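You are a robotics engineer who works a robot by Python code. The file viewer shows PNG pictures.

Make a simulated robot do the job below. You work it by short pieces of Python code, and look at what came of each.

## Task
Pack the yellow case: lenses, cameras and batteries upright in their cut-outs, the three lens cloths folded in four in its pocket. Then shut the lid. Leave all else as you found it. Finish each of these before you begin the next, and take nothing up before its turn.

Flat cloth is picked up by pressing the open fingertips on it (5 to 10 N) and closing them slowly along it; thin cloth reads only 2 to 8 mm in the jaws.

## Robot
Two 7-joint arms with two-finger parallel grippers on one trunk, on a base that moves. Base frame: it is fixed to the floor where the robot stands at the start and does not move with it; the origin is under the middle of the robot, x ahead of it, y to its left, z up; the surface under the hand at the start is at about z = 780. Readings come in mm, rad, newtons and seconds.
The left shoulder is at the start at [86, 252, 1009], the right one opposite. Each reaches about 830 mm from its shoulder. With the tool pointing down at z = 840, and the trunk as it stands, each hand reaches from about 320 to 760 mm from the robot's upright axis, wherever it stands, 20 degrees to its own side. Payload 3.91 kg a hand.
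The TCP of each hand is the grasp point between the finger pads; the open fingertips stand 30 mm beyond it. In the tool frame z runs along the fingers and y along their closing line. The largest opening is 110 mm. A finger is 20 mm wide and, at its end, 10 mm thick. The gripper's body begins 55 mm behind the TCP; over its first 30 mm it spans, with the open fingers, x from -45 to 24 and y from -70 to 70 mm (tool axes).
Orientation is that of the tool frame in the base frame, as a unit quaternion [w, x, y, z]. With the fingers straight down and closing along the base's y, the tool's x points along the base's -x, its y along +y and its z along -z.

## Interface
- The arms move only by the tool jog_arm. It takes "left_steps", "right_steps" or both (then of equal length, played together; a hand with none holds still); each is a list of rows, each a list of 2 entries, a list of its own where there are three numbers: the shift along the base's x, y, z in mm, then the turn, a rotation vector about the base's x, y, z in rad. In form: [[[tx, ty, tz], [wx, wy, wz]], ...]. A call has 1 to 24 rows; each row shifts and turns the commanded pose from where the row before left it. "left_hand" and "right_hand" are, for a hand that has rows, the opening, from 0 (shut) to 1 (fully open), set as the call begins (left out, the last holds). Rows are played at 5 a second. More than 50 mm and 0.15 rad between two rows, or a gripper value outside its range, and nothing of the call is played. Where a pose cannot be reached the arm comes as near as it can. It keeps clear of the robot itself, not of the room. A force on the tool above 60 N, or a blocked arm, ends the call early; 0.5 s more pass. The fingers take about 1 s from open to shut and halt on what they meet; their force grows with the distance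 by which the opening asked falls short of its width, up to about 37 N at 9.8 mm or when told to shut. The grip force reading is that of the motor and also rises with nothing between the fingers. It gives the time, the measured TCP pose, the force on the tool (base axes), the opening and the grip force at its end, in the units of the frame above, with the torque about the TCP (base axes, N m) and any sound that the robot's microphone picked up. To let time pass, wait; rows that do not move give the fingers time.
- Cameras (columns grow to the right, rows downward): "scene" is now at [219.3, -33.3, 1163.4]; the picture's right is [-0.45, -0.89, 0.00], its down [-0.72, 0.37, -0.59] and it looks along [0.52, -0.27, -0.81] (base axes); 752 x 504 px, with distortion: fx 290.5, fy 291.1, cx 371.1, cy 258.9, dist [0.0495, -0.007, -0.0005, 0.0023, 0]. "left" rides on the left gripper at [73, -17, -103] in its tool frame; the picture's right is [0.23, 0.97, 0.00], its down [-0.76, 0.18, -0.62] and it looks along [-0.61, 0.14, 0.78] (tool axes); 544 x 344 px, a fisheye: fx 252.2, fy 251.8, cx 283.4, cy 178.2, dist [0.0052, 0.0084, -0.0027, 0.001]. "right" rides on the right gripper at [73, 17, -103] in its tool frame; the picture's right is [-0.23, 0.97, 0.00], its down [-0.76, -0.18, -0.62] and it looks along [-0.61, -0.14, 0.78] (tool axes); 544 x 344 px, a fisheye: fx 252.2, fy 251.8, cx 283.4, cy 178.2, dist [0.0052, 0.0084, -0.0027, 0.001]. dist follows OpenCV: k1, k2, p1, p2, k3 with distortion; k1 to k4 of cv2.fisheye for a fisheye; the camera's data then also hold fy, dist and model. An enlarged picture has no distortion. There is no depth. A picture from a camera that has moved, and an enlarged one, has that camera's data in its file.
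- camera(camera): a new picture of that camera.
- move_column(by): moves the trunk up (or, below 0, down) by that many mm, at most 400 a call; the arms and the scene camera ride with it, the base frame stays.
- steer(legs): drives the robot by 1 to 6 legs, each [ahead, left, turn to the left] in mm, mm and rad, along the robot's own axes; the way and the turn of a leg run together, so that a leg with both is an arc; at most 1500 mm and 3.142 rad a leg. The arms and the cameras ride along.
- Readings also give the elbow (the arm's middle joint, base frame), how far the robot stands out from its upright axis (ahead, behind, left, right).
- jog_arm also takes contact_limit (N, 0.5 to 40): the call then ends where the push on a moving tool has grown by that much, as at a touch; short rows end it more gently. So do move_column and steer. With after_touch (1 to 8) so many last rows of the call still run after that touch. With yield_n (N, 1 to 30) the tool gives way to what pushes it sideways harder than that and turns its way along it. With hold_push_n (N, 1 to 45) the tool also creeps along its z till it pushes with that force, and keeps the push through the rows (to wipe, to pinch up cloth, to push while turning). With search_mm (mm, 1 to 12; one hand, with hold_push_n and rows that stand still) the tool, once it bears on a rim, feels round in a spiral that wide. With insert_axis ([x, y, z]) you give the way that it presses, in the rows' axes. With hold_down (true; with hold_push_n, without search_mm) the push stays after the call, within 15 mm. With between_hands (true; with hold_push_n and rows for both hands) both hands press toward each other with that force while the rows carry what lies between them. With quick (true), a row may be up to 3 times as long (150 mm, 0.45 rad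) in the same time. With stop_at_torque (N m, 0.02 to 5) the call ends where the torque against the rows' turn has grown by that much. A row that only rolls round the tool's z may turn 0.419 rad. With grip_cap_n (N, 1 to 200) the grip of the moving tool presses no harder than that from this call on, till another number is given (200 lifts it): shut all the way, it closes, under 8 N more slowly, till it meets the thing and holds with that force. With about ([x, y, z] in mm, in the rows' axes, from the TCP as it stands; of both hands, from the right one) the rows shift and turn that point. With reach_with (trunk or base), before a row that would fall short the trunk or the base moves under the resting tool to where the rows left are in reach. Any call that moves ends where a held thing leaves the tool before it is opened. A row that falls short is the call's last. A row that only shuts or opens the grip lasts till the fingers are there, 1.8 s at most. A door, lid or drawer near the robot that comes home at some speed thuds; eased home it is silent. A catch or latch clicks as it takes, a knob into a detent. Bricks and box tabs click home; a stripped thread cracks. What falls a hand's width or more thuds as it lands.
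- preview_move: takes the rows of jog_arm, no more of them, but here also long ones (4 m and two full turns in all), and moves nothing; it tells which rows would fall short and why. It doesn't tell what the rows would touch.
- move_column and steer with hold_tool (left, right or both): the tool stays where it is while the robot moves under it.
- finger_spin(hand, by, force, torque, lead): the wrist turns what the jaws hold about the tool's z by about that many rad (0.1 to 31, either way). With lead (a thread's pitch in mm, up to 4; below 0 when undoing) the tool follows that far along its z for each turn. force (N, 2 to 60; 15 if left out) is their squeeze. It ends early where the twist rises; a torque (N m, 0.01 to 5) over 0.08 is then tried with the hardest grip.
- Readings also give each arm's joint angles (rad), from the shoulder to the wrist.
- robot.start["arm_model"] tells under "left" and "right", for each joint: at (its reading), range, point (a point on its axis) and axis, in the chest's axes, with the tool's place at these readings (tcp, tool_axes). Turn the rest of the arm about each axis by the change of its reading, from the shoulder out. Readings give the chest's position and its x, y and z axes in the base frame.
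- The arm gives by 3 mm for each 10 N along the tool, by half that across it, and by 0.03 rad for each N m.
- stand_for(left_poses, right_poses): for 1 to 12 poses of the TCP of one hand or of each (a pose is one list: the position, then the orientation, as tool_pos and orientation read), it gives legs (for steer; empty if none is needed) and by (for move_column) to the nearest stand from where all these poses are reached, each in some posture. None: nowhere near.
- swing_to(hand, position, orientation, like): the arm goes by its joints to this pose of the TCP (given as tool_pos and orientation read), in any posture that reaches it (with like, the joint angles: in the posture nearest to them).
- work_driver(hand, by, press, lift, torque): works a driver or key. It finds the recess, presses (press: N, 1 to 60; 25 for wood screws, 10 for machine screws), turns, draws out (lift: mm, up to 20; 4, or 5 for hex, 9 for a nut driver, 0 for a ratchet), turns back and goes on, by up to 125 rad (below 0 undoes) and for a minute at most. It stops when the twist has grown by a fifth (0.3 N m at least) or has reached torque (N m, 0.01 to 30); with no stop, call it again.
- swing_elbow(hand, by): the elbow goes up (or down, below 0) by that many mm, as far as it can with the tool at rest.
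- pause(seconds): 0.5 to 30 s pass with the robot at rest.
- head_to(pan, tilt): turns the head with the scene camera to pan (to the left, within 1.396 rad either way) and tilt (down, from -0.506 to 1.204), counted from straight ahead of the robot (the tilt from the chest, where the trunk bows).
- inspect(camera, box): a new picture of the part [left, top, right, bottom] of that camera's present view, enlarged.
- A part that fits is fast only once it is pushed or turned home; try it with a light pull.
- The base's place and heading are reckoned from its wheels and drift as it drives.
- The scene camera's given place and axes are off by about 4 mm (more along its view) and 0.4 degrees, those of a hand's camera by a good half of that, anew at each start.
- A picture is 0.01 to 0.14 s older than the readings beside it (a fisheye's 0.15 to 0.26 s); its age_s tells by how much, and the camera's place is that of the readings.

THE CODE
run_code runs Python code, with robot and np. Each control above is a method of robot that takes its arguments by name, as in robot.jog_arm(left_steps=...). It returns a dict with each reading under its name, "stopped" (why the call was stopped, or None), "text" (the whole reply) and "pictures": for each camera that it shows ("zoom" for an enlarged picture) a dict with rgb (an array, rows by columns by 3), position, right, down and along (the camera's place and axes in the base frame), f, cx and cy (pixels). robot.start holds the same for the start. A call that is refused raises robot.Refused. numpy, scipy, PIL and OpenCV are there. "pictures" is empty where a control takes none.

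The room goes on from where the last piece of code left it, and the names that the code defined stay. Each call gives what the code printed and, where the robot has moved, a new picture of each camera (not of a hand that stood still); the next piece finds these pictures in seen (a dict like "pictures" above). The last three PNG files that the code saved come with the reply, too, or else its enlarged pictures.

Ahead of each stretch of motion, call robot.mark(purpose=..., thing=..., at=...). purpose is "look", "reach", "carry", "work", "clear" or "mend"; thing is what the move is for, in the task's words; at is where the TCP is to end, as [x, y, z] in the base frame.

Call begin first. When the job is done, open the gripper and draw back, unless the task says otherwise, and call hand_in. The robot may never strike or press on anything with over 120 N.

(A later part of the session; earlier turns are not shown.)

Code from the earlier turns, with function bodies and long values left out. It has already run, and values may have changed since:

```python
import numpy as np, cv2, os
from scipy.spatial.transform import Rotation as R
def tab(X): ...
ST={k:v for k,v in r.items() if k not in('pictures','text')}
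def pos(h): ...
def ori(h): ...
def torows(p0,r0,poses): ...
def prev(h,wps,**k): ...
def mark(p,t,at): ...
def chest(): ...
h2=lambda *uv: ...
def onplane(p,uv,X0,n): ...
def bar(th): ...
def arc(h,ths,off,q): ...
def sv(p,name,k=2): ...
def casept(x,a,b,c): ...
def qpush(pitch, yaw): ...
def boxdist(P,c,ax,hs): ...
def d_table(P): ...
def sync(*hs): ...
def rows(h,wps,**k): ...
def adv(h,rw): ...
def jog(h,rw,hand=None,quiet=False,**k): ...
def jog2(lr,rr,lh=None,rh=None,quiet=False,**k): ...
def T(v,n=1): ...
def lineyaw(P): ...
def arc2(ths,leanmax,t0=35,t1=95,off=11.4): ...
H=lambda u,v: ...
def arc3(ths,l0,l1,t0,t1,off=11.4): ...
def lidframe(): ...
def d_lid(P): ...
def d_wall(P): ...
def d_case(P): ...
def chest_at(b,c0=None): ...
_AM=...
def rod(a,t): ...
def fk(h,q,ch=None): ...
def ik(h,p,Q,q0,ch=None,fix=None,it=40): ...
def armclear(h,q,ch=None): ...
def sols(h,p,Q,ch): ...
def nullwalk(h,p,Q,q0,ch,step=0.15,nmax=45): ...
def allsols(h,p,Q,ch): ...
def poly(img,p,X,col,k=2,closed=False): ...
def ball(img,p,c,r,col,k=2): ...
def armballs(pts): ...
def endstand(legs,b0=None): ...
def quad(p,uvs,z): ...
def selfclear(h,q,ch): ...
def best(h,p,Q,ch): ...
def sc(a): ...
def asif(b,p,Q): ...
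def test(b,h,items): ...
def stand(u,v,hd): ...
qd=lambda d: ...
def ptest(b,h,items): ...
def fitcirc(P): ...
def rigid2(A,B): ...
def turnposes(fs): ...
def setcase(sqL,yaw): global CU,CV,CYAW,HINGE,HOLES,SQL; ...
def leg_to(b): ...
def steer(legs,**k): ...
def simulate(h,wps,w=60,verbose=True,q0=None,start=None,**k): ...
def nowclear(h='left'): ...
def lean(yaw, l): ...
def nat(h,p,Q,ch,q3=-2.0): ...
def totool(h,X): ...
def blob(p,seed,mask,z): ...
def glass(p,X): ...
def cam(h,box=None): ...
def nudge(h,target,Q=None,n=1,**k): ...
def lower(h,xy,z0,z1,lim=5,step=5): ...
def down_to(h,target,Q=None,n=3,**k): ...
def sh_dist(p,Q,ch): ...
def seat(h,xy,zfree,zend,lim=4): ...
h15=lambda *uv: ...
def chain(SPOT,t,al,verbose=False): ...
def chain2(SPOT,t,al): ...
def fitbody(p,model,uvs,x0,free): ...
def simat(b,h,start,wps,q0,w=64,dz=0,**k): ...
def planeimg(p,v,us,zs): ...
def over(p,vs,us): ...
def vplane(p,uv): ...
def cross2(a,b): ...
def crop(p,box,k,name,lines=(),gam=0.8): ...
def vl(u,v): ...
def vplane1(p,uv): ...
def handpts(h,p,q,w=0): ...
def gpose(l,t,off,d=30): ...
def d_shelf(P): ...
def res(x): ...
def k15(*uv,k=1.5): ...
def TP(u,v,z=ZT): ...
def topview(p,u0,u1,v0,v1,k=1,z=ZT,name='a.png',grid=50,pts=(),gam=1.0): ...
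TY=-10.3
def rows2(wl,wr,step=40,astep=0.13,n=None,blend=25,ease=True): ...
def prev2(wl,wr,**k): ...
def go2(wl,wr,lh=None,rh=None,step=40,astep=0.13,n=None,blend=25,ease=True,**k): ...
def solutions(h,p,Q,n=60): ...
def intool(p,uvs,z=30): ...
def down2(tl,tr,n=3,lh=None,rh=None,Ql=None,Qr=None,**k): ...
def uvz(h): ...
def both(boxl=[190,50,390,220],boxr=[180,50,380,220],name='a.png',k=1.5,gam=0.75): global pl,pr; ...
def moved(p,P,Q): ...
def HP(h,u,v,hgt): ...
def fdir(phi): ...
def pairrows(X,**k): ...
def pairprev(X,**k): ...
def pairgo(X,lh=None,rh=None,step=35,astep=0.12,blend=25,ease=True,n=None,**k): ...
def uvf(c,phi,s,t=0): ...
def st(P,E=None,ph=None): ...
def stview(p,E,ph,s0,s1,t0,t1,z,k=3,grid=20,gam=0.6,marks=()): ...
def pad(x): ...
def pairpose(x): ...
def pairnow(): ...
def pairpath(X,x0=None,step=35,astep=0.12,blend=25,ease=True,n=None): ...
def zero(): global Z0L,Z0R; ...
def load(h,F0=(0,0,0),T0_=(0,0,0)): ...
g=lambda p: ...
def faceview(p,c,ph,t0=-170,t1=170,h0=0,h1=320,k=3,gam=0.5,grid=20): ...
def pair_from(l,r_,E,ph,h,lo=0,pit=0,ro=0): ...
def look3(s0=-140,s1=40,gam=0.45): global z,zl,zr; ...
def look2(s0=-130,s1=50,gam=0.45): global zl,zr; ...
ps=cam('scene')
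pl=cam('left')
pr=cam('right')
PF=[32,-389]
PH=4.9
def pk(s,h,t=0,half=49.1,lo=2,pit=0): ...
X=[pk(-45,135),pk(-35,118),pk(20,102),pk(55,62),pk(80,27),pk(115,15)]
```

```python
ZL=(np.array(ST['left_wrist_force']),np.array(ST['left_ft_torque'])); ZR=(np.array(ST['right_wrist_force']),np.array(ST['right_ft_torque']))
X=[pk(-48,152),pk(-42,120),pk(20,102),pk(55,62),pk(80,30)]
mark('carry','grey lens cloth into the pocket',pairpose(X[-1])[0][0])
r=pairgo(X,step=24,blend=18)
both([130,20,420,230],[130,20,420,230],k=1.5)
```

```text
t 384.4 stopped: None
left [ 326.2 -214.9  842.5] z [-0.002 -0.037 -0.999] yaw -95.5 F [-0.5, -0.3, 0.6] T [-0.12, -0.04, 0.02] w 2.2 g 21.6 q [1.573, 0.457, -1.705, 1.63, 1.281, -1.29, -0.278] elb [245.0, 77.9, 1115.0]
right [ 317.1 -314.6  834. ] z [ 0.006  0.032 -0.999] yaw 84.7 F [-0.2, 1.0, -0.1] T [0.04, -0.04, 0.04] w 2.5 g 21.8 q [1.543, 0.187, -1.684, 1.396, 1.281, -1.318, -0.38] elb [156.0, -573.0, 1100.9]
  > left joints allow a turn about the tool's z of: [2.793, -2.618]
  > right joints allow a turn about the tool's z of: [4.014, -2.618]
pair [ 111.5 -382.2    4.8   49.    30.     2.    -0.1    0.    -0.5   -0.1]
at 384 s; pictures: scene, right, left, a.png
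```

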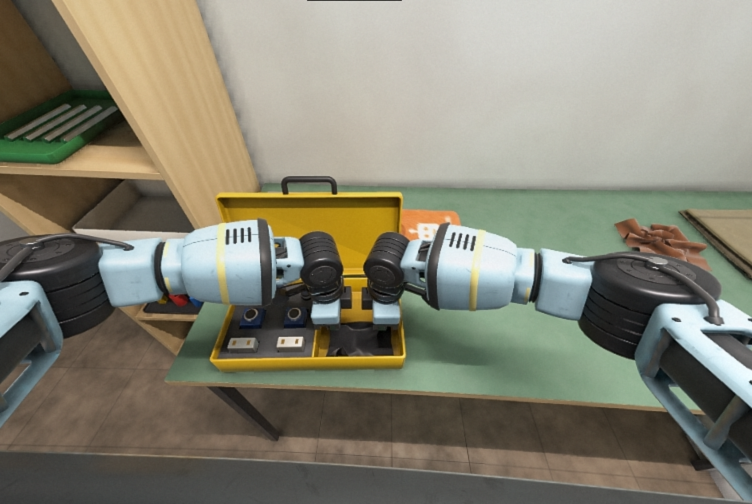

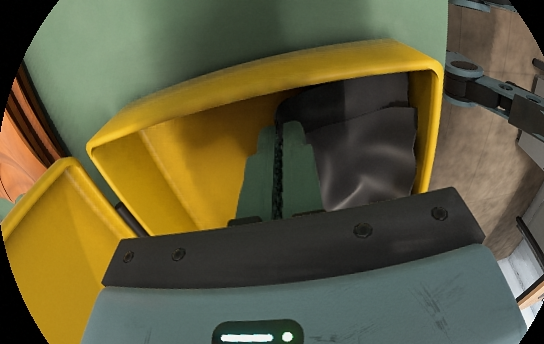

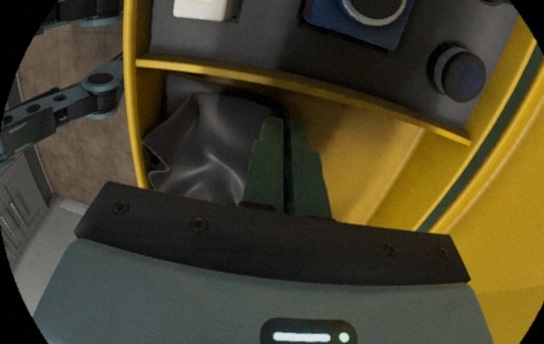

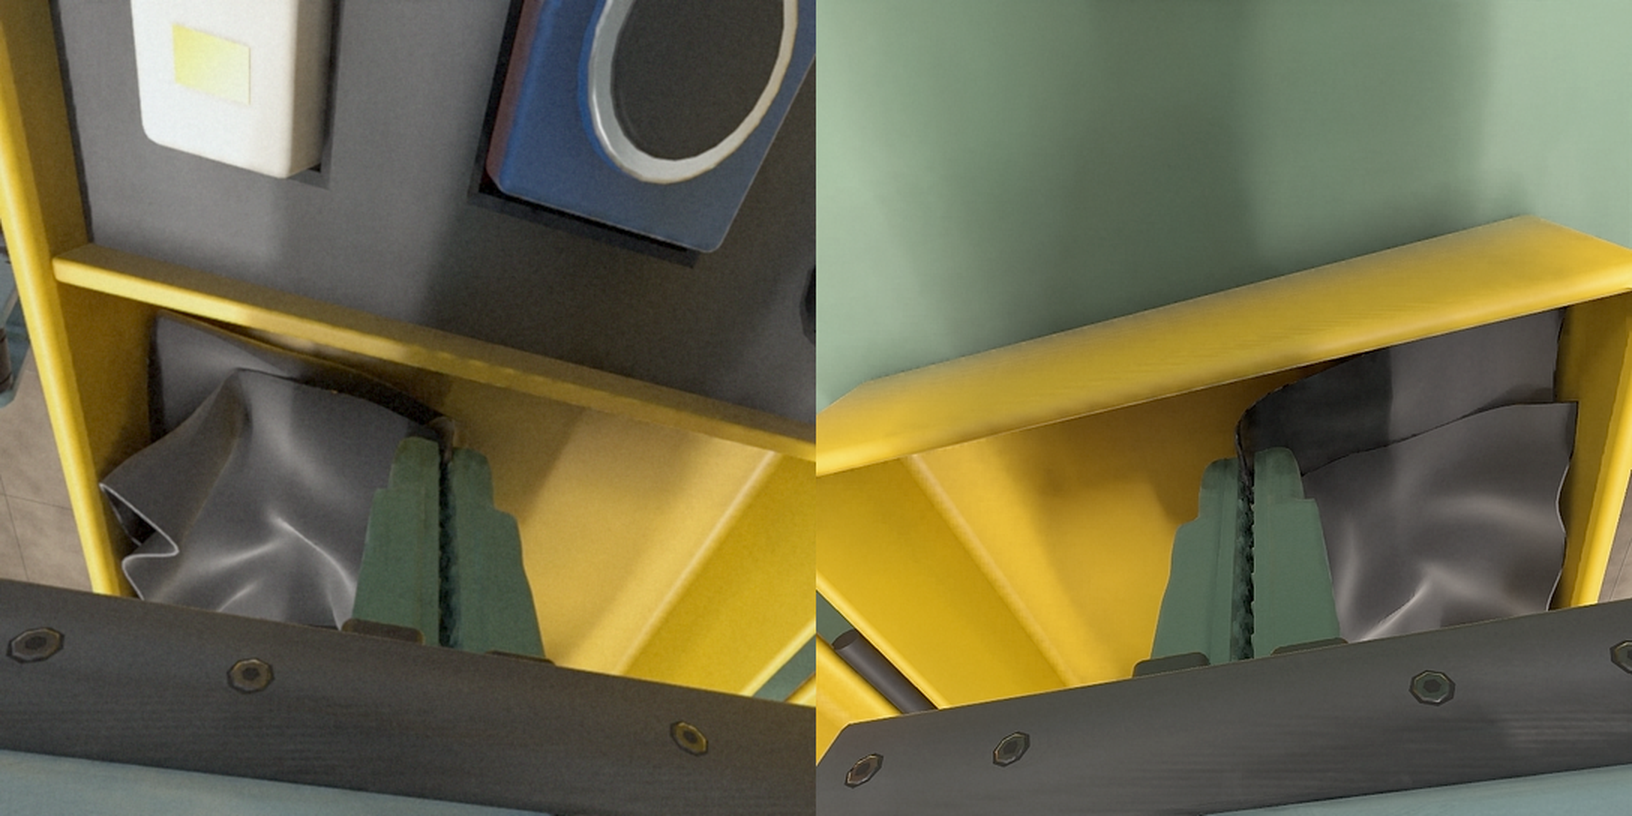

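```python
X=[pk(100,17),pk(120,13)]
mark('carry','grey lens cloth into the pocket',pairpose(X[-1])[0][0])
r=pairgo(X,step=14,blend=10,contact_limit=6)
both([100,20,420,240],[130,20,450,240],k=1.5,gam=0.6)
```

```text
t 386.6 stopped: None
left [ 365.8 -219.   825.5] z [-0.002 -0.034 -0.999] yaw -95.5 F [-1.6, 0.3, 2.7] T [-0.09, 0.02, 0.03] w 2.2 g 21.7 q [1.567, 0.393, -1.71, 1.426, 1.326, -1.248, -0.415] elb [248.0, 56.9, 1110.1]
right [ 356.  -317.3  817.4] z [ 0.     0.033 -0.999] yaw 84.8 F [-2.2, 1.0, 3.5] T [0.03, 0.09, 0.03] w 3.0 g 24.2 q [1.52, 0.103, -1.66, 1.154, 1.309, -1.29, -0.545] elb [159.0, -545.2, 1093.1]
  > left joints allow a turn about the tool's z of: [2.618, -2.618]
  > right joints allow a turn about the tool's z of: [3.665, -2.443]
pair [ 150.6 -378.5    4.8   48.4   13.2    1.9    0.    -0.4    0.5   -0. ]
at 387 s; pictures: scene, right, left, a.png
```

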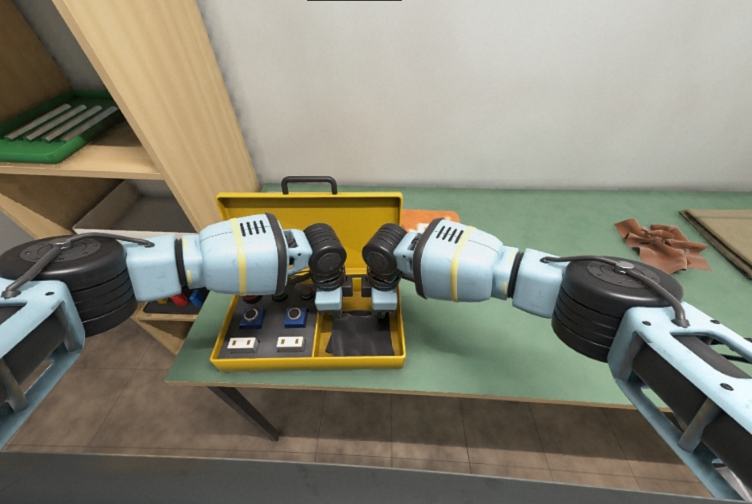

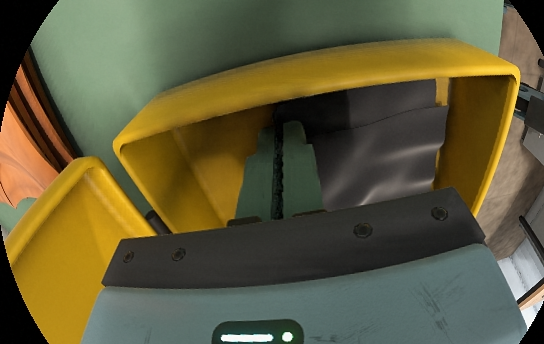

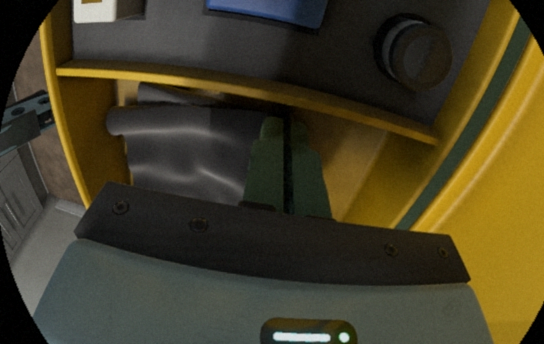

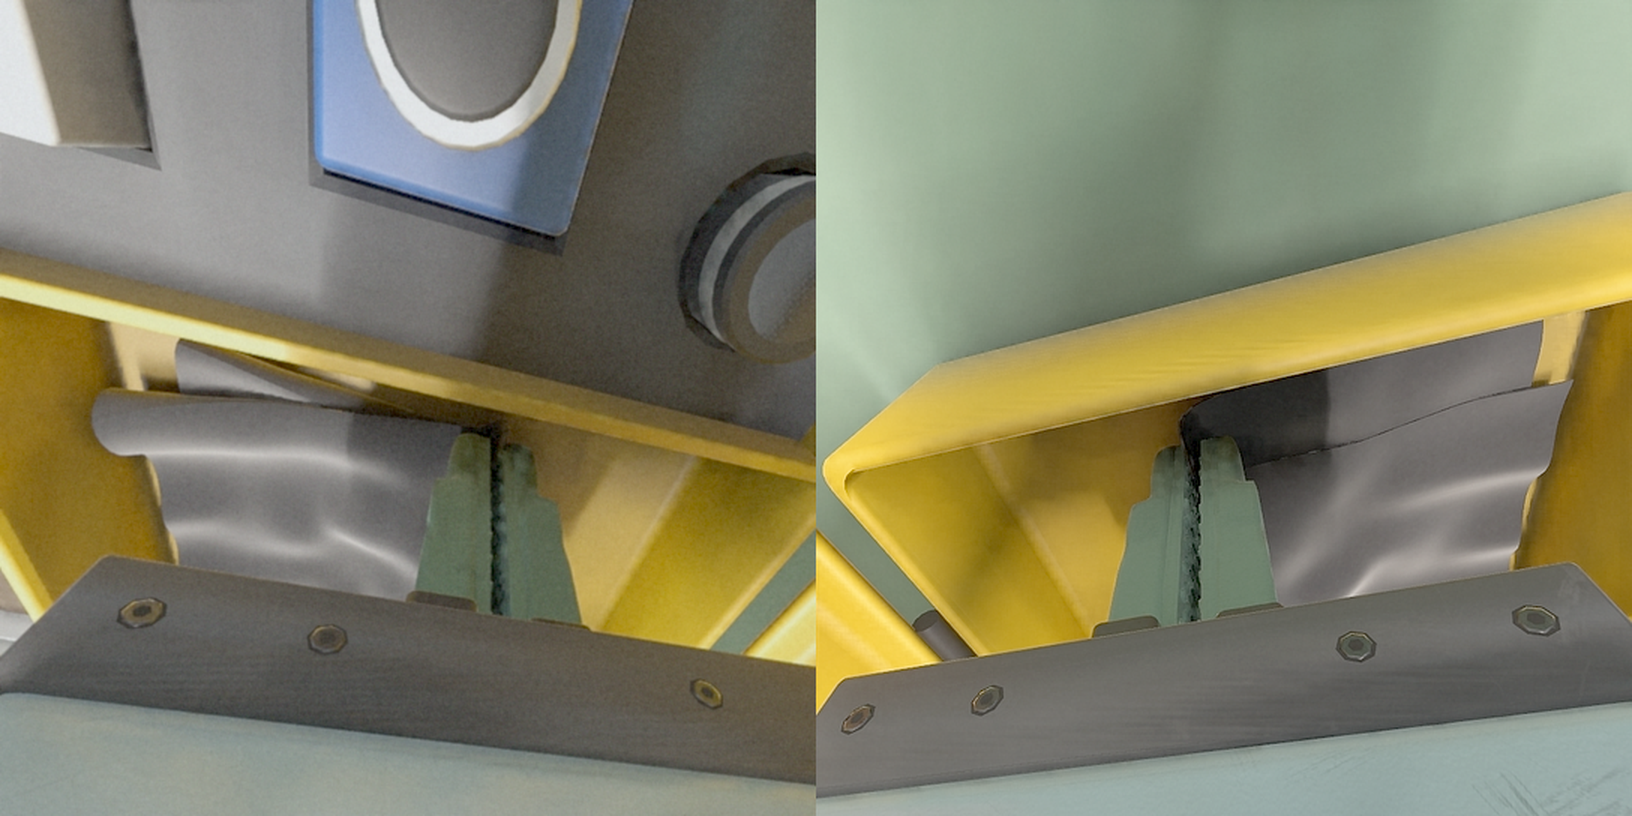

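```python
X=[pk(125,16),pk(135,18,pit=-5),pk(148,19,pit=-10)]
mark('work','grey lens cloth: lay its fold flat',pairpose(X[-1])[0][0])
r=pairgo(X,lh=22/110,rh=22/110,n=7,blend=6,contact_limit=8)
both([100,20,420,240],[130,20,450,240],k=1.5,gam=0.6)
```

```text
t 388.4 stopped: None
left [ 389.5 -221.1  831.1] z [ 0.168 -0.055 -0.984] yaw -95.3 F [-0.5, 0.5, 0.7] T [-0.07, -0.03, -0.01] w 22.2 g 0.0 q [1.581, 0.408, -1.73, 1.475, 1.157, -1.18, -0.325] elb [249.0, 62.0, 1115.0]
right [ 380.4 -321.4  822.4] z [ 0.173  0.023 -0.985] yaw 84.7 F [-0.2, -0.1, 0.0] T [0.0, -0.02, 0.02] w 22.0 g 0.1 q [1.55, 0.127, -1.71, 1.215, 1.176, -1.182, -0.454] elb [159.8, -554.1, 1100.9]
  > left joints allow a turn about the tool's z of: [2.793, -2.618]
  > right joints allow a turn about the tool's z of: [4.014, -2.618]
pair [ 179.9 -376.8    5.    49.2   19.     2.2   -9.9    0.2   -0.1    0. ]
at 388 s; pictures: scene, right, left, a.png
```

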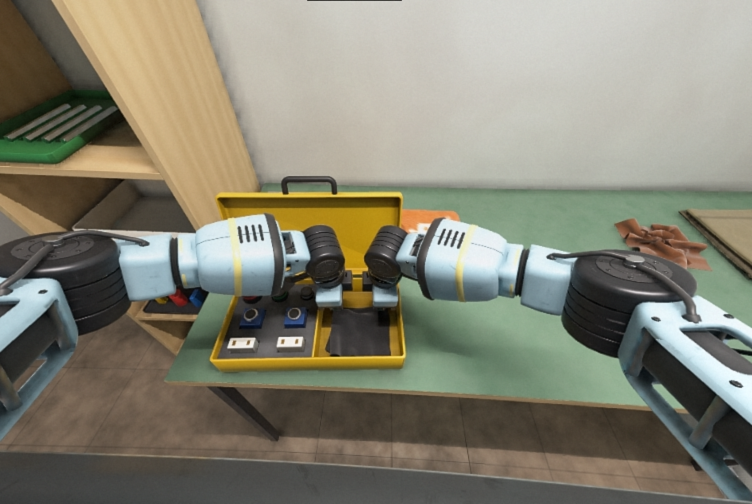

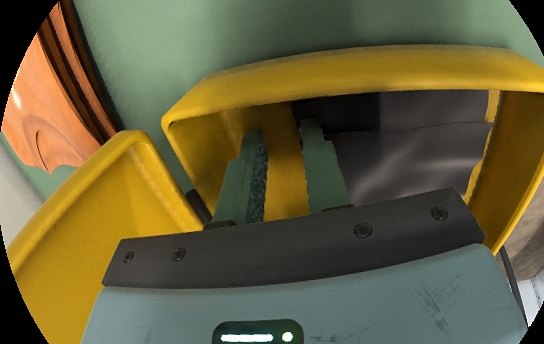

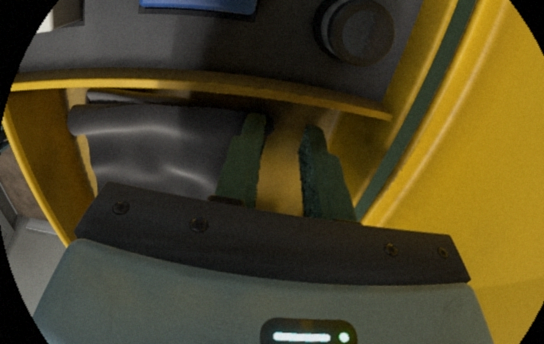

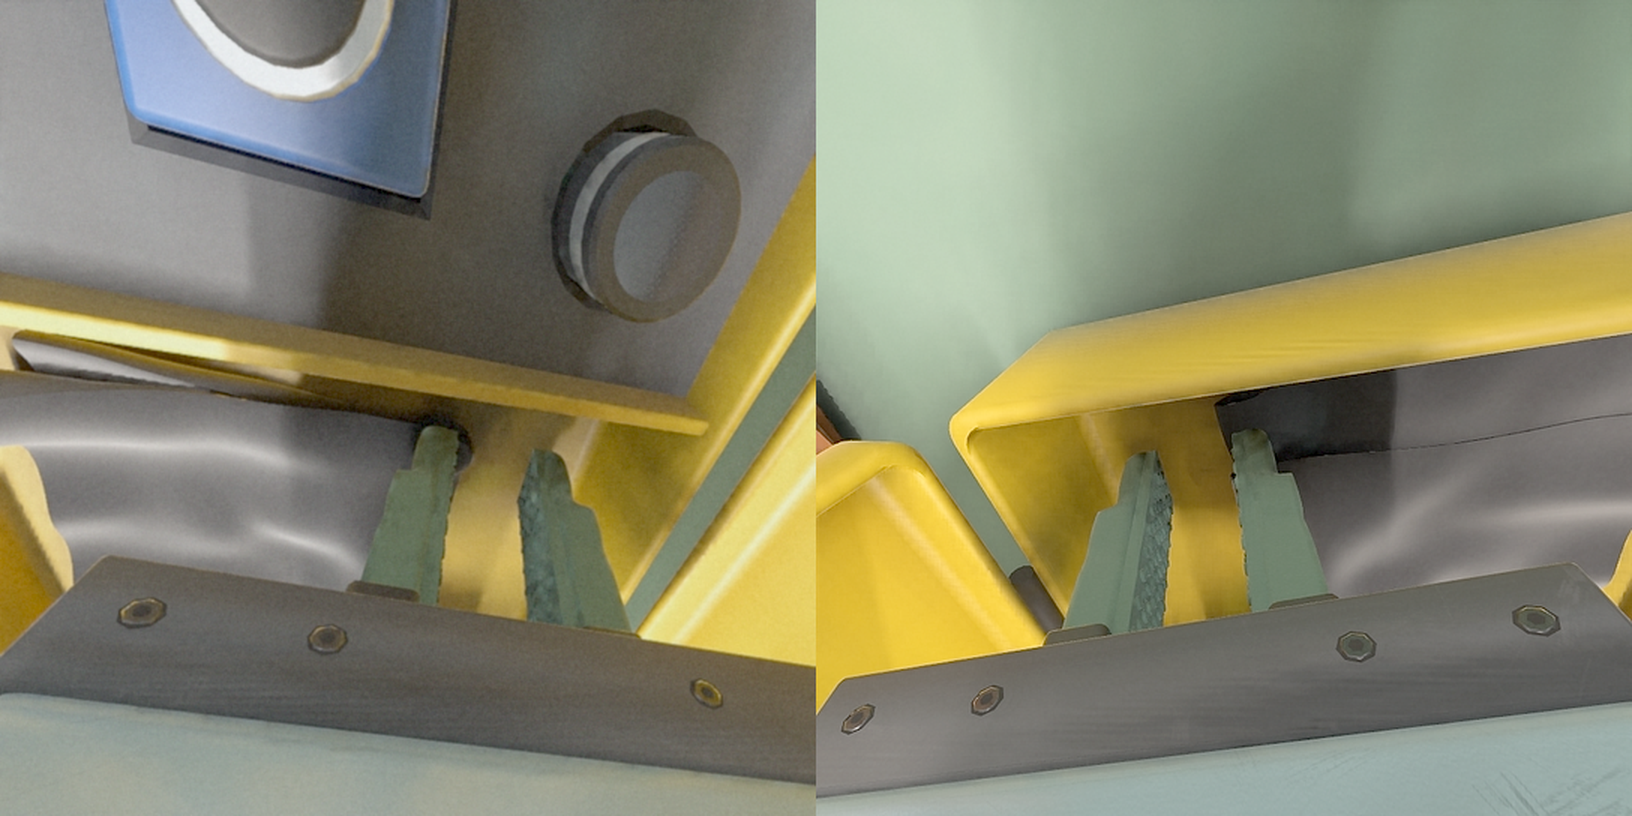

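```python
X=[pk(138,70,pit=-8),pk(90,150,half=70,lo=0,pit=0),pk(40,190,half=90,lo=0)]
pairprev(X)
mark('clear','grey lens cloth',pairpose(X[-1])[0][0])
r=pairgo(X,step=40,blend=25)
ps=cam('scene',[290,260,430,380]); sv(ps,'b.png',k=1.5)
both([150,0,430,200],[130,0,410,200],k=1.5,gam=0.6)
```

```text
8 rows: every row is in reach
t 390.3 stopped: None
left [ 290.8 -170.9 1003.1] z [ 0.     0.003 -1.   ] yaw -95.6 F [0.4, 0.5, 0.3] T [-0.07, 0.05, 0.0] w 22.2 g 0.2 q [1.829, 0.641, -1.574, 1.99, 1.522, -1.559, -0.155] elb [242.8, 133.9, 1199.2]
right [ 274.  -351.2  993.9] z [-0.001 -0.001 -1.   ] yaw 84.6 F [-0.1, 0.0, -0.2] T [0.01, -0.01, 0.01] w 22.0 g 0.1 q [1.785, 0.374, -1.548, 1.799, 1.487, -1.581, -0.216] elb [151.8, -635.1, 1183.9]
  > left joints allow a turn about the tool's z of: [2.793, -3.142]
  > right joints allow a turn about the tool's z of: [3.142, -2.793]
pair [  72.1 -385.6    4.7   90.6  190.3   -0.1    0.     0.7   -0.8    0. ]
at 390 s; pictures: scene, right, left, b.png, a.png
```

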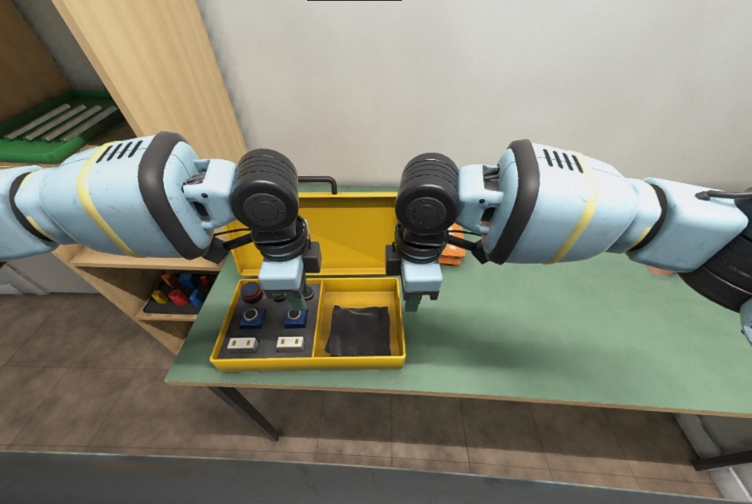

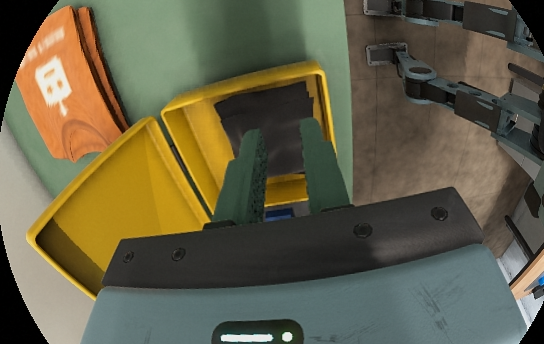

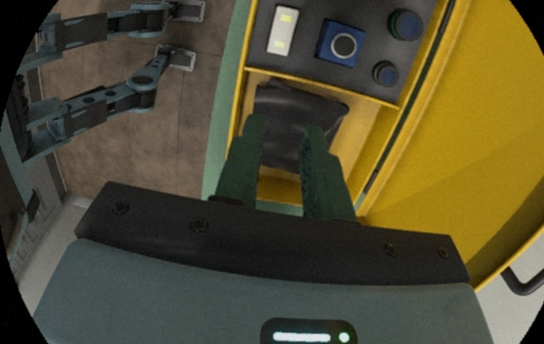

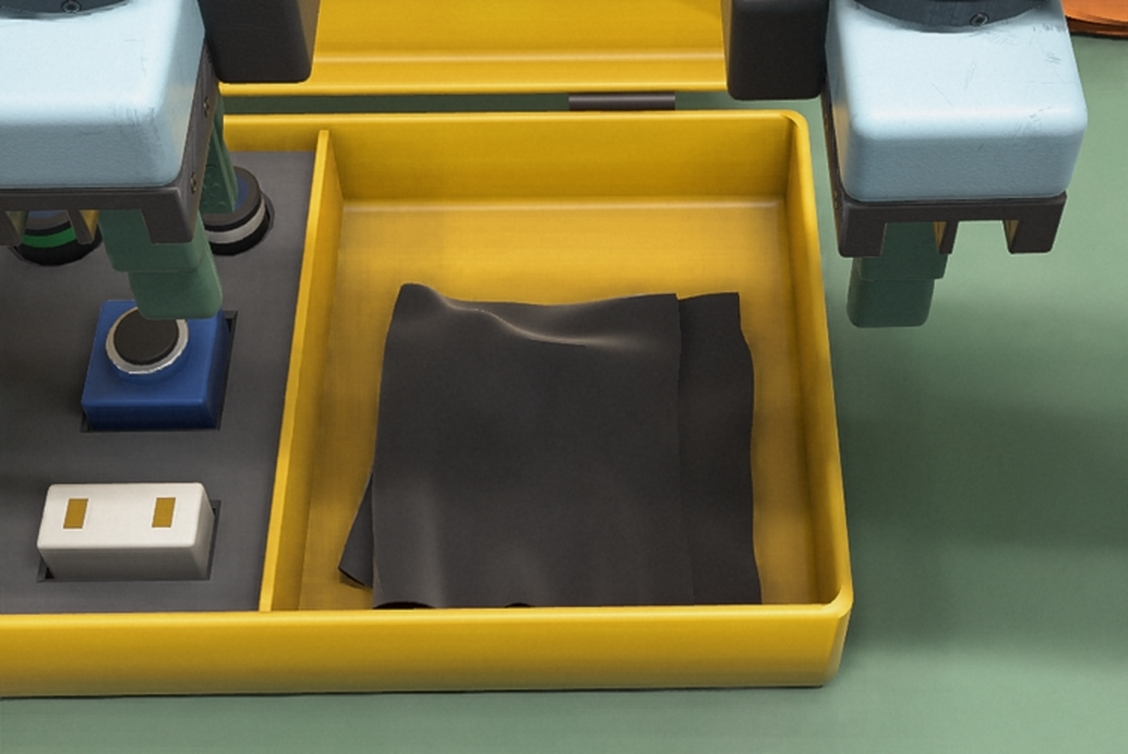

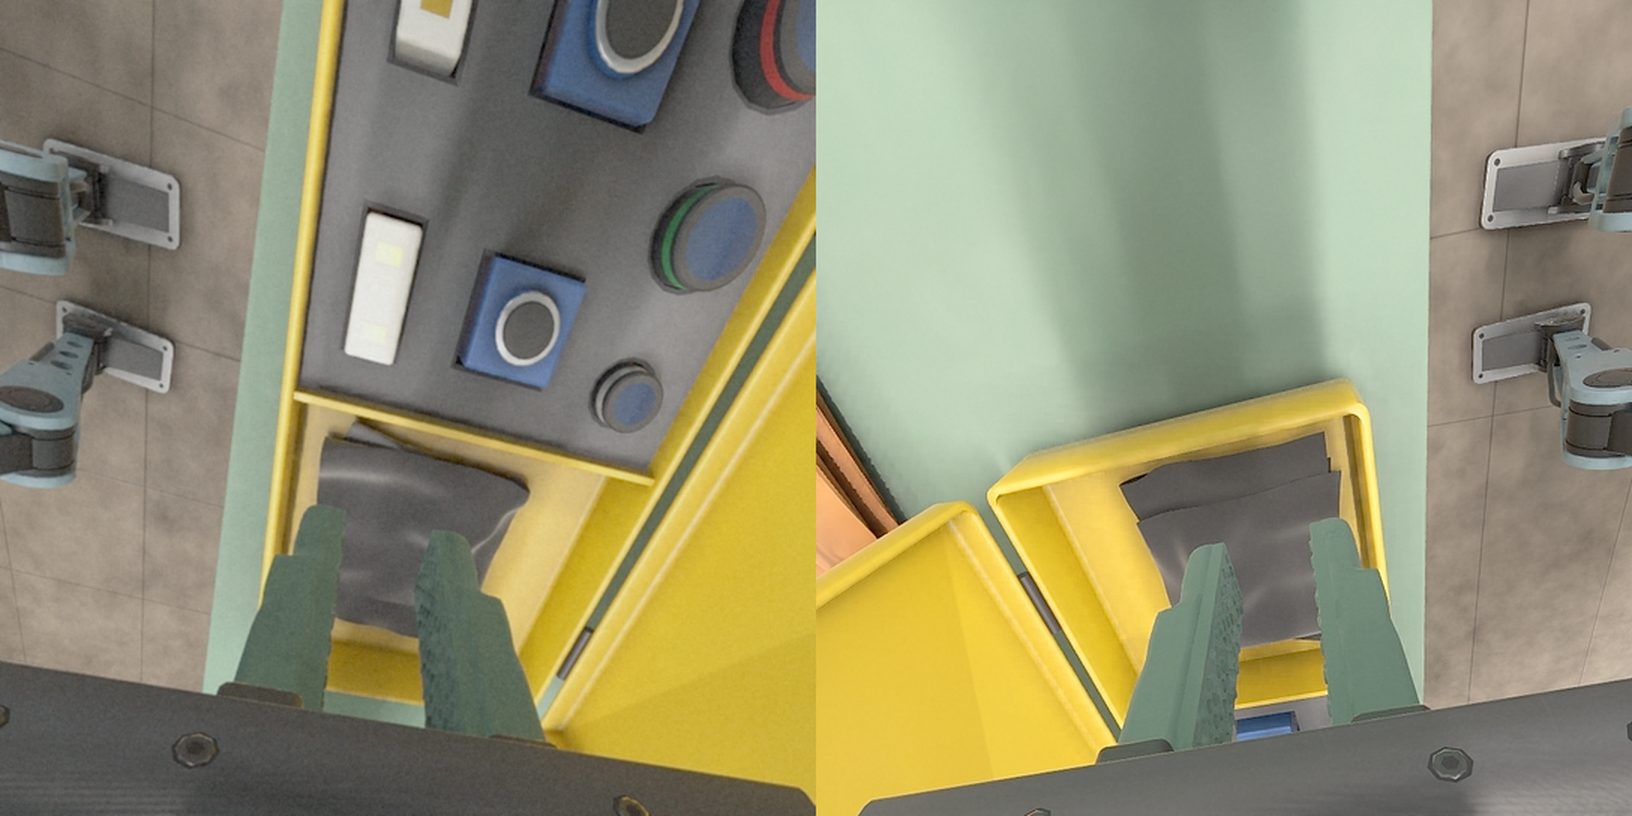

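```python
def chest_at(b,dz=0):
    x,y,a=ST['robot x, y, heading']; Rz=R.from_rotvec([0,0,b[2]-a]); c0,A0=chest()
    return Rz.apply(c0-[x,y,0])+[b[0],b[1],dz], Rz.as_matrix()@A0
def simpair(b,X,dz=0):
    ch=chest_at(b,dz); qs={h:np.array(ST[h+'_joint angles']) for h in('left','right')}
    for x in X:
        o=[]
        for h,(p,Q) in zip(('left','right'),pairpose(x)):
            q,ok=ik(h,p,Q,qs[h],ch); 
            if ok: qs[h]=q
            pts=fk(h,q,ch)[2]; C,rr=armballs(pts); t=tab(C)
            o.append('%s sw %d q6 %.2f q7 %.2f vmin %d'%('ok' if ok else 'NO',np.linalg.norm(pts[5]-pts[1]),q[5],q[6],(t[:,1]-rr).min()))
        print('  ',np.round(x[:5]),' | '.join(o))
print(_AM['left']['rg'].round(2).tolist(),_AM['right']['rg'].round(2).tolist())
def seq(pinch,Ef,ph):
    # near-corner pinch; Ef = where the open edge ends; lower half runs to Ef+124 f
    P=lambda s,h,half=110:[*uvf(Ef,ph,s),ph,half,h]
    c=uvf(Ef,ph,62); ph2=ph+90 if ph<0 else ph-90
    return [pinch,pinch[:4]+[235],P(0,235),P(170,58),P(43,5),[*c,ph2,50,5],[*c,ph2,50,187]]
for b,Ef,ph in [(stand(-204,-1060,TY),[190,-1000],-45),(stand(-204,-1040,TY-10),[200,-1030],-55),(stand(-204,-1040,TY-15),[190,-1190],30)]:
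    print(tab(b[None,:2]).round(),np.degrees(b[2])-TY); simpair(b,seq([360,-1196,8,64,5],Ef,ph))
```

```text
[[-1.15, 2.97], [-0.4, 2.57], [-2.57, 2.57], [0.03, 2.51], [-2.86, 2.86], [-2.01, 2.01], [-3.0, 3.0]] [[-1.15, 2.97], [-0.4, 2.57], [-2.57, 2.57], [0.03, 2.51], [-2.86, 2.86], [-2.01, 2.01], [-3.0, 3.0]]
[[ -204. -1060.]] 0.0
   [  360 -1196     8    64     5] NO sw 642 q6 -1.26 q7 -0.75 vmin -1163 | ok sw 579 q6 -1.24 q7 -1.01 vmin -1493
   [  360 -1196     8    64   235] ok sw 609 q6 -1.61 q7 -0.44 vmin -1179 | ok sw 539 q6 -1.62 q7 -0.91 vmin -1529
   [  190. -1000.   -45.   110.   235.] ok sw 449 q6 -1.63 q7 -1.17 vmin -969 | ok sw 367 q6 -1.61 q7 1.04 vmin -1452
   [  310. -1120.   -45.   110.    58.] ok sw 619 q6 -1.36 q7 -1.58 vmin -1089 | ok sw 446 q6 -1.34 q7 0.48 vmin -1542
   [  220. -1030.   -45.   110.     5.] ok sw 527 q6 -1.27 q7 -1.28 vmin -999 | ok sw 429 q6 -1.34 q7 0.83 vmin -1474
   [  234. -1044.    45.    50.     5.] ok sw 463 q6 -1.44 q7 0.60 vmin -1055 | ok sw 540 q6 -1.17 q7 -1.10 vmin -1406
   [  234. -1044.    45.    50.   187.] ok sw 415 q6 -1.73 q7 0.70 vmin -1055 | ok sw 497 q6 -1.42 q7 -1.04 vmin -1435
[[ -204. -1040.]] -10.0
   [  360 -1196     8    64     5] ok sw 614 q6 -1.28 q7 -0.40 vmin -1179 | ok sw 620 q6 -1.25 q7 -1.25 vmin -1431
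   [  360 -1196     8    64   235] ok sw 579 q6 -1.64 q7 -0.26 vmin -1179 | ok sw 582 q6 -1.62 q7 -1.09 vmin -1482
   [  200. -1030.   -55.   110.   235.] ok sw 446 q6 -1.65 q7 -1.21 vmin -1013 | ok sw 382 q6 -1.63 q7 1.04 vmin -1471
   [  298. -1169.   -55.   110.    58.] ok sw 614 q6 -1.37 q7 -1.58 vmin -1153 | ok sw 454 q6 -1.35 q7 0.50 vmin -1556
   [  225. -1065.   -55.   110.     5.] ok sw 524 q6 -1.28 q7 -1.32 vmin -1048 | ok sw 441 q6 -1.34 q7 0.83 vmin -1488
   [  236. -1081.    35.    50.     5.] ok sw 456 q6 -1.46 q7 0.56 vmin -1086 | ok sw 551 q6 -1.18 q7 -1.11 vmin -1425
   [  236. -1081.    35.    50.   187.] ok sw 408 q6 -1.76 q7 0.67 vmin -1086 | ok sw 508 q6 -1.43 q7 -1.04 vmin -1456
[[ -204. -1040.]] -15.0
   [  360 -1196     8    64     5] ok sw 594 q6 -1.28 q7 -0.29 vmin -1179 | ok sw 641 q6 -1.25 q7 -1.47 vmin -1369
   [  360 -1196     8    64   235] ok sw 558 q6 -1.64 q7 -0.17 vmin -1179 | ok sw 604 q6 -1.61 q7 -1.19 vmin -1455
   [  190. -1190.    30.   110.   235.] ok sw 372 q6 -1.65 q7 0.94 vmin -1141 | ok sw 479 q6 -1.63 q7 -1.21 vmin -1573
   [  337. -1105.    30.   110.    58.] ok sw 460 q6 -1.37 q7 0.37 vmin -1056 | NO sw 642 q6 -1.33 q7 -1.87 vmin -1333
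   [  227. -1168.    30.   110.     5.] ok sw 433 q6 -1.35 q7 0.72 vmin -1120 | ok sw 560 q6 -1.27 q7 -1.36 vmin -1506
   [  244. -1159.   -60.    50.     5.] ok sw 547 q6 -1.21 q7 -1.20 vmin -1180 | ok sw 497 q6 -1.42 q7 0.53 vmin -1503
   [  244. -1159.   -60.    50.   187.] ok sw 508 q6 -1.47 q7 -1.14 vmin -1180 | ok sw 450 q6 -1.72 q7 0.64 vmin -1521
at 390 s; pictures: none, as the robot has not moved
```

```python
b1=stand(-320,-800,TY+1); b2=stand(-204,-1075,TY-6)
simpair(b2,seq([360,-1196,8,64,5],[190,-1020],-51))
l1=leg_to(b1)
sav=ST['robot x, y, heading']; ST['robot x, y, heading']=list(b1); l2=leg_to(b2); ST['robot x, y, heading']=sav
print(l1,l2)
mark('reach','orange lens cloth',TP(230,-1030,1003))
r=steer([l1,l2])
print(pairnow().round(1))
```

```text
[  360 -1196     8    64     5] ok sw 611 q6 -1.28 q7 -0.44 vmin -1179 | ok sw 606 q6 -1.26 q7 -1.11 vmin -1469
   [  360 -1196     8    64   235] ok sw 577 q6 -1.64 q7 -0.31 vmin -1179 | ok sw 567 q6 -1.62 q7 -0.97 vmin -1513
   [  190. -1020.   -51.   110.   235.] ok sw 433 q6 -1.65 q7 -1.21 vmin -997 | ok sw 385 q6 -1.63 q7 1.08 vmin -1465
   [  297. -1152.   -51.   110.    58.] ok sw 600 q6 -1.37 q7 -1.53 vmin -1129 | ok sw 450 q6 -1.35 q7 0.55 vmin -1563
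   [  217. -1053.   -51.   110.     5.] ok sw 511 q6 -1.28 q7 -1.31 vmin -1031 | ok sw 442 q6 -1.35 q7 0.87 vmin -1488
   [  229. -1068.    39.    50.     5.] ok sw 442 q6 -1.46 q7 0.56 vmin -1076 | ok sw 550 q6 -1.18 q7 -1.07 vmin -1427
   [  229. -1068.    39.    50.   187.] ok sw 392 q6 -1.76 q7 0.68 vmin -1076 | ok sw 508 q6 -1.43 q7 -1.00 vmin -1456
[25.120593797353802, -367.15224567821514, -0.0003156204354726466] [127.96449498570145, -269.84620539459195, -0.12217304763960307]
t 396.7 stopped: None
left [ 326.6 -884.3 1002.6] z [-0.001  0.002 -1.   ] yaw -101.9 F [-0.3, 0.7, 0.4] T [-0.09, -0.04, 0.0] w 22.2 g 0.1 q [1.829, 0.639, -1.574, 1.988, 1.522, -1.559, -0.155] elb [313.2, -577.1, 1198.0]
right [  290.5 -1061.    994.3] z [-0.004 -0.001 -1.   ] yaw 78.2 F [0.0, -0.1, 0.1] T [0.02, 0.0, 0.02] w 22.0 g 0.1 q [1.785, 0.372, -1.548, 1.798, 1.489, -1.581, -0.218] elb [138.0, -1329.1, 1184.1]
base [-114.3, -902.7, -0.275] uv [ -203. -1088.] chest [-94.6, -904.9, 1218.6]
[  225.  -1081.     -1.6    90.2   190.2    -0.1     0.2    -0.2    -1.1    -0. ]
at 397 s; pictures: scene, right, left
```

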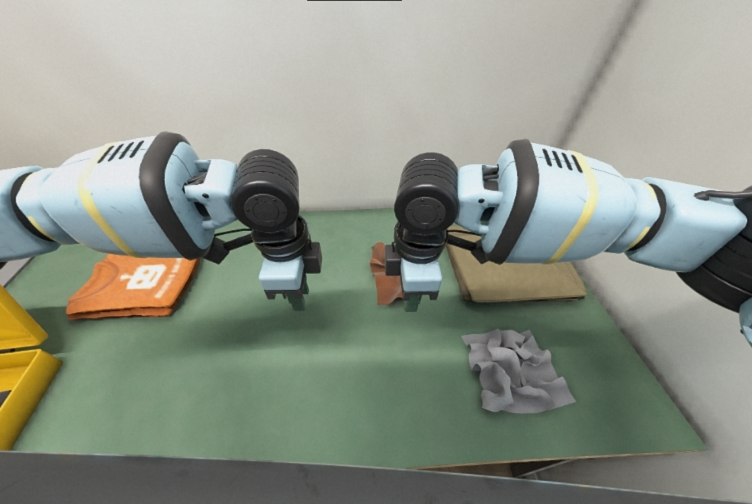

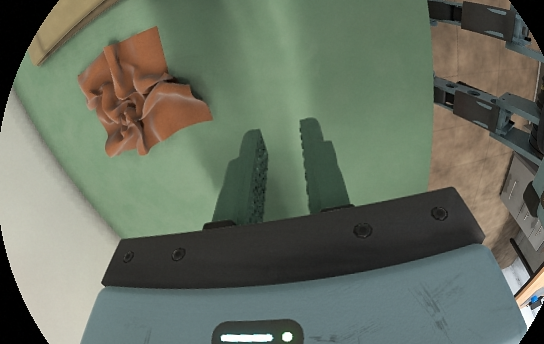

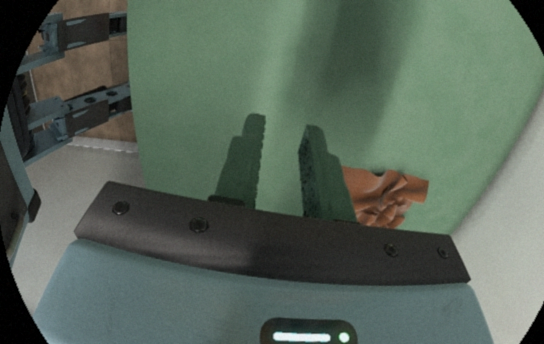

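```python
pr=cam('right',[65,15,230,170]); sv(pr,'a.png',k=2)
pO1=pr
a=topview(pr,280,560,-1330,-1080,k=3,z=776,name=None,grid=0,gam=0.8)
topview(pr,280,560,-1330,-1080,k=3,z=776,name='b.png',grid=20,gam=0.8)
pW=cam('scene',[450,315,590,425]); topview(pW,50,300,-1540,-1280,k=3,z=782,name='c.png',grid=20,gam=1.0)
print(pr['rgb'].shape)
```

```text
(544, 544, 3)
at 397 s; pictures: a.png, b.png, c.png
```

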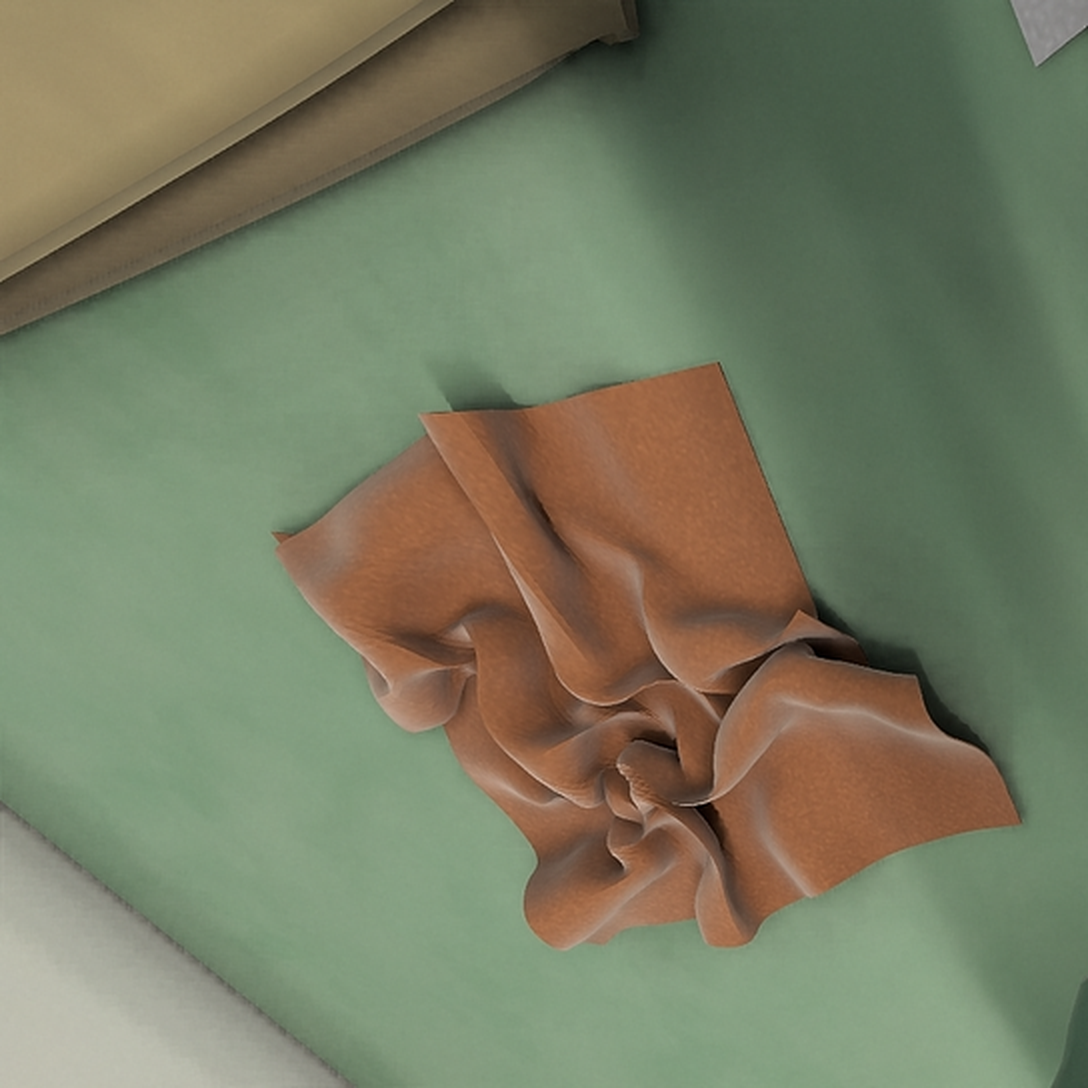

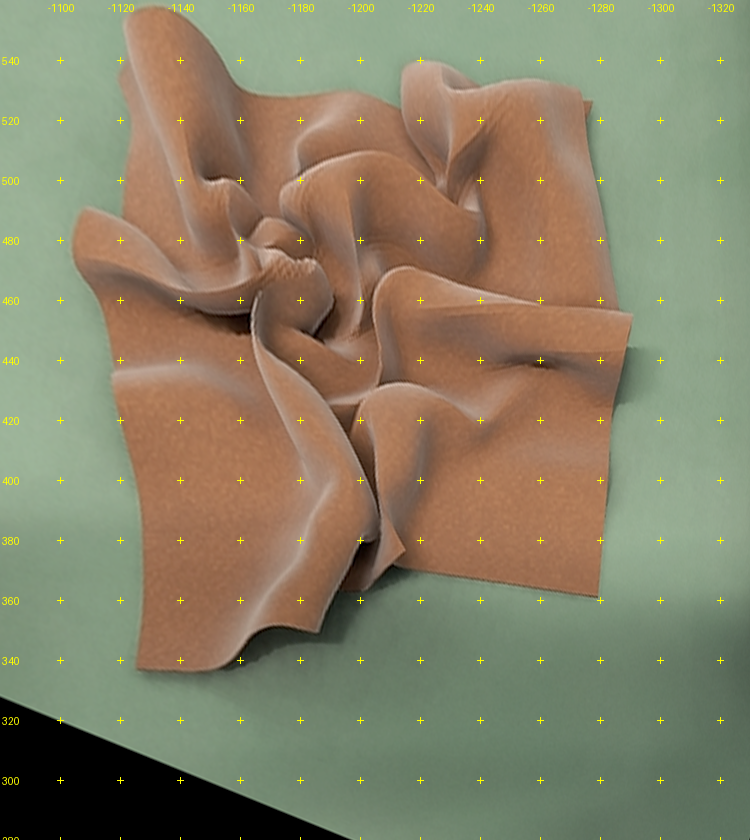

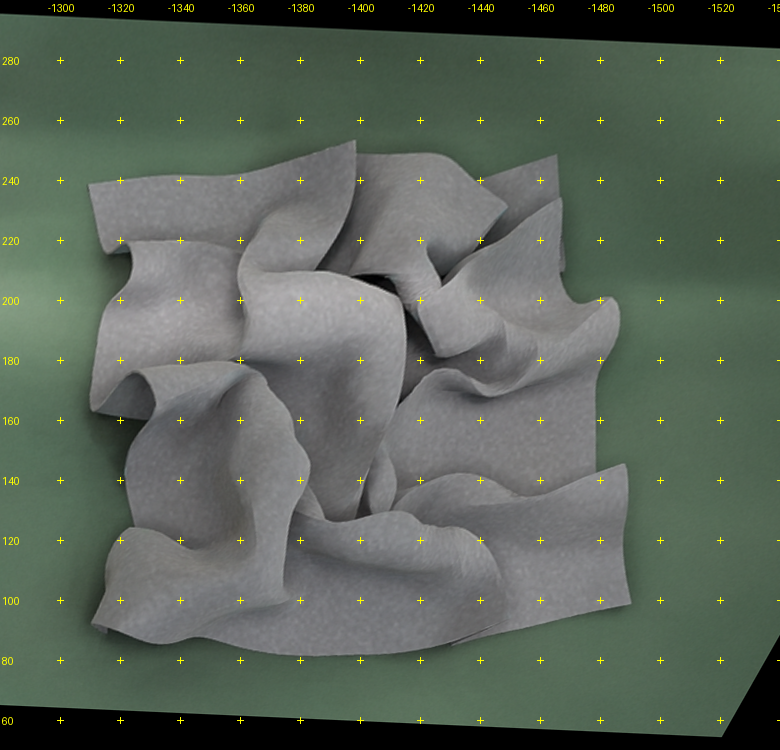

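```python
E0=[0,0]; 
def pair_uv(l,r_,ph,h,lo=0,pit=0,ro=0):
    E=[(l[0]+r_[0])/2,(l[1]+r_[1])/2]
    a,b=st([TP(*l),TP(*r_)],E,ph); return pair_from(a,b,E,ph,h,lo,pit,ro)
x1=pair_uv((360,-1138),(386,-1270),-3,50)
X=[x1[:4]+[95]+x1[5:],x1]; X[0][0]-=25; X[0][1]+=20
simpair(np.array(ST['robot x, y, heading']),X+[x1[:4]+[0]+x1[5:]])
pairprev(X)
mark('reach','orange lens cloth',pairpose(x1)[0][0])
r=pairgo(X,lh=38/110,rh=38/110,step=40)
both([190,30,410,200],[160,30,380,200],k=1.5,gam=0.8)
```

```text
[  348. -1184.    -3.    65.    95.] ok sw 564 q6 -1.42 q7 -0.46 vmin -1164 | ok sw 570 q6 -1.41 q7 -0.75 vmin -1508
   [  373. -1204.    -3.    65.    50.] ok sw 605 q6 -1.35 q7 -0.62 vmin -1184 | ok sw 602 q6 -1.33 q7 -0.92 vmin -1484
   [  373. -1204.    -3.    65.     0.] ok sw 620 q6 -1.27 q7 -0.69 vmin -1184 | ok sw 618 q6 -1.25 q7 -0.99 vmin -1460
9 rows: every row is in reach
t 398.8 stopped: None
left [  431.1 -1053.7   862.7] z [ 0.001  0.006 -1.   ] yaw -103.5 F [-0.3, 0.7, 1.0] T [-0.11, -0.03, 0.0] w 38.2 g 0.0 q [1.606, -0.019, -1.621, 0.86, 1.389, -1.365, -0.627] elb [290.2, -789.1, 1122.0]
right [  433.1 -1186.7   853.9] z [ 0.001 -0.004 -1.   ] yaw 77.1 F [-0.6, 0.1, 0.1] T [-0.01, -0.08, 0.01] w 38.0 g 0.0 q [1.595, 0.223, -1.59, 0.901, 1.4, -1.337, -0.92] elb [150.0, -1282.0, 1119.9]
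  > left joints allow a turn about the tool's z of: [2.269, -3.665]
  > right joints allow a turn about the tool's z of: [4.014, -2.094]
pair [  373.  -1204.1    -3.2    64.6    50.1    -0.3    -0.      0.3   -33.      0. ]
at 399 s; pictures: scene, right, left, a.png
```

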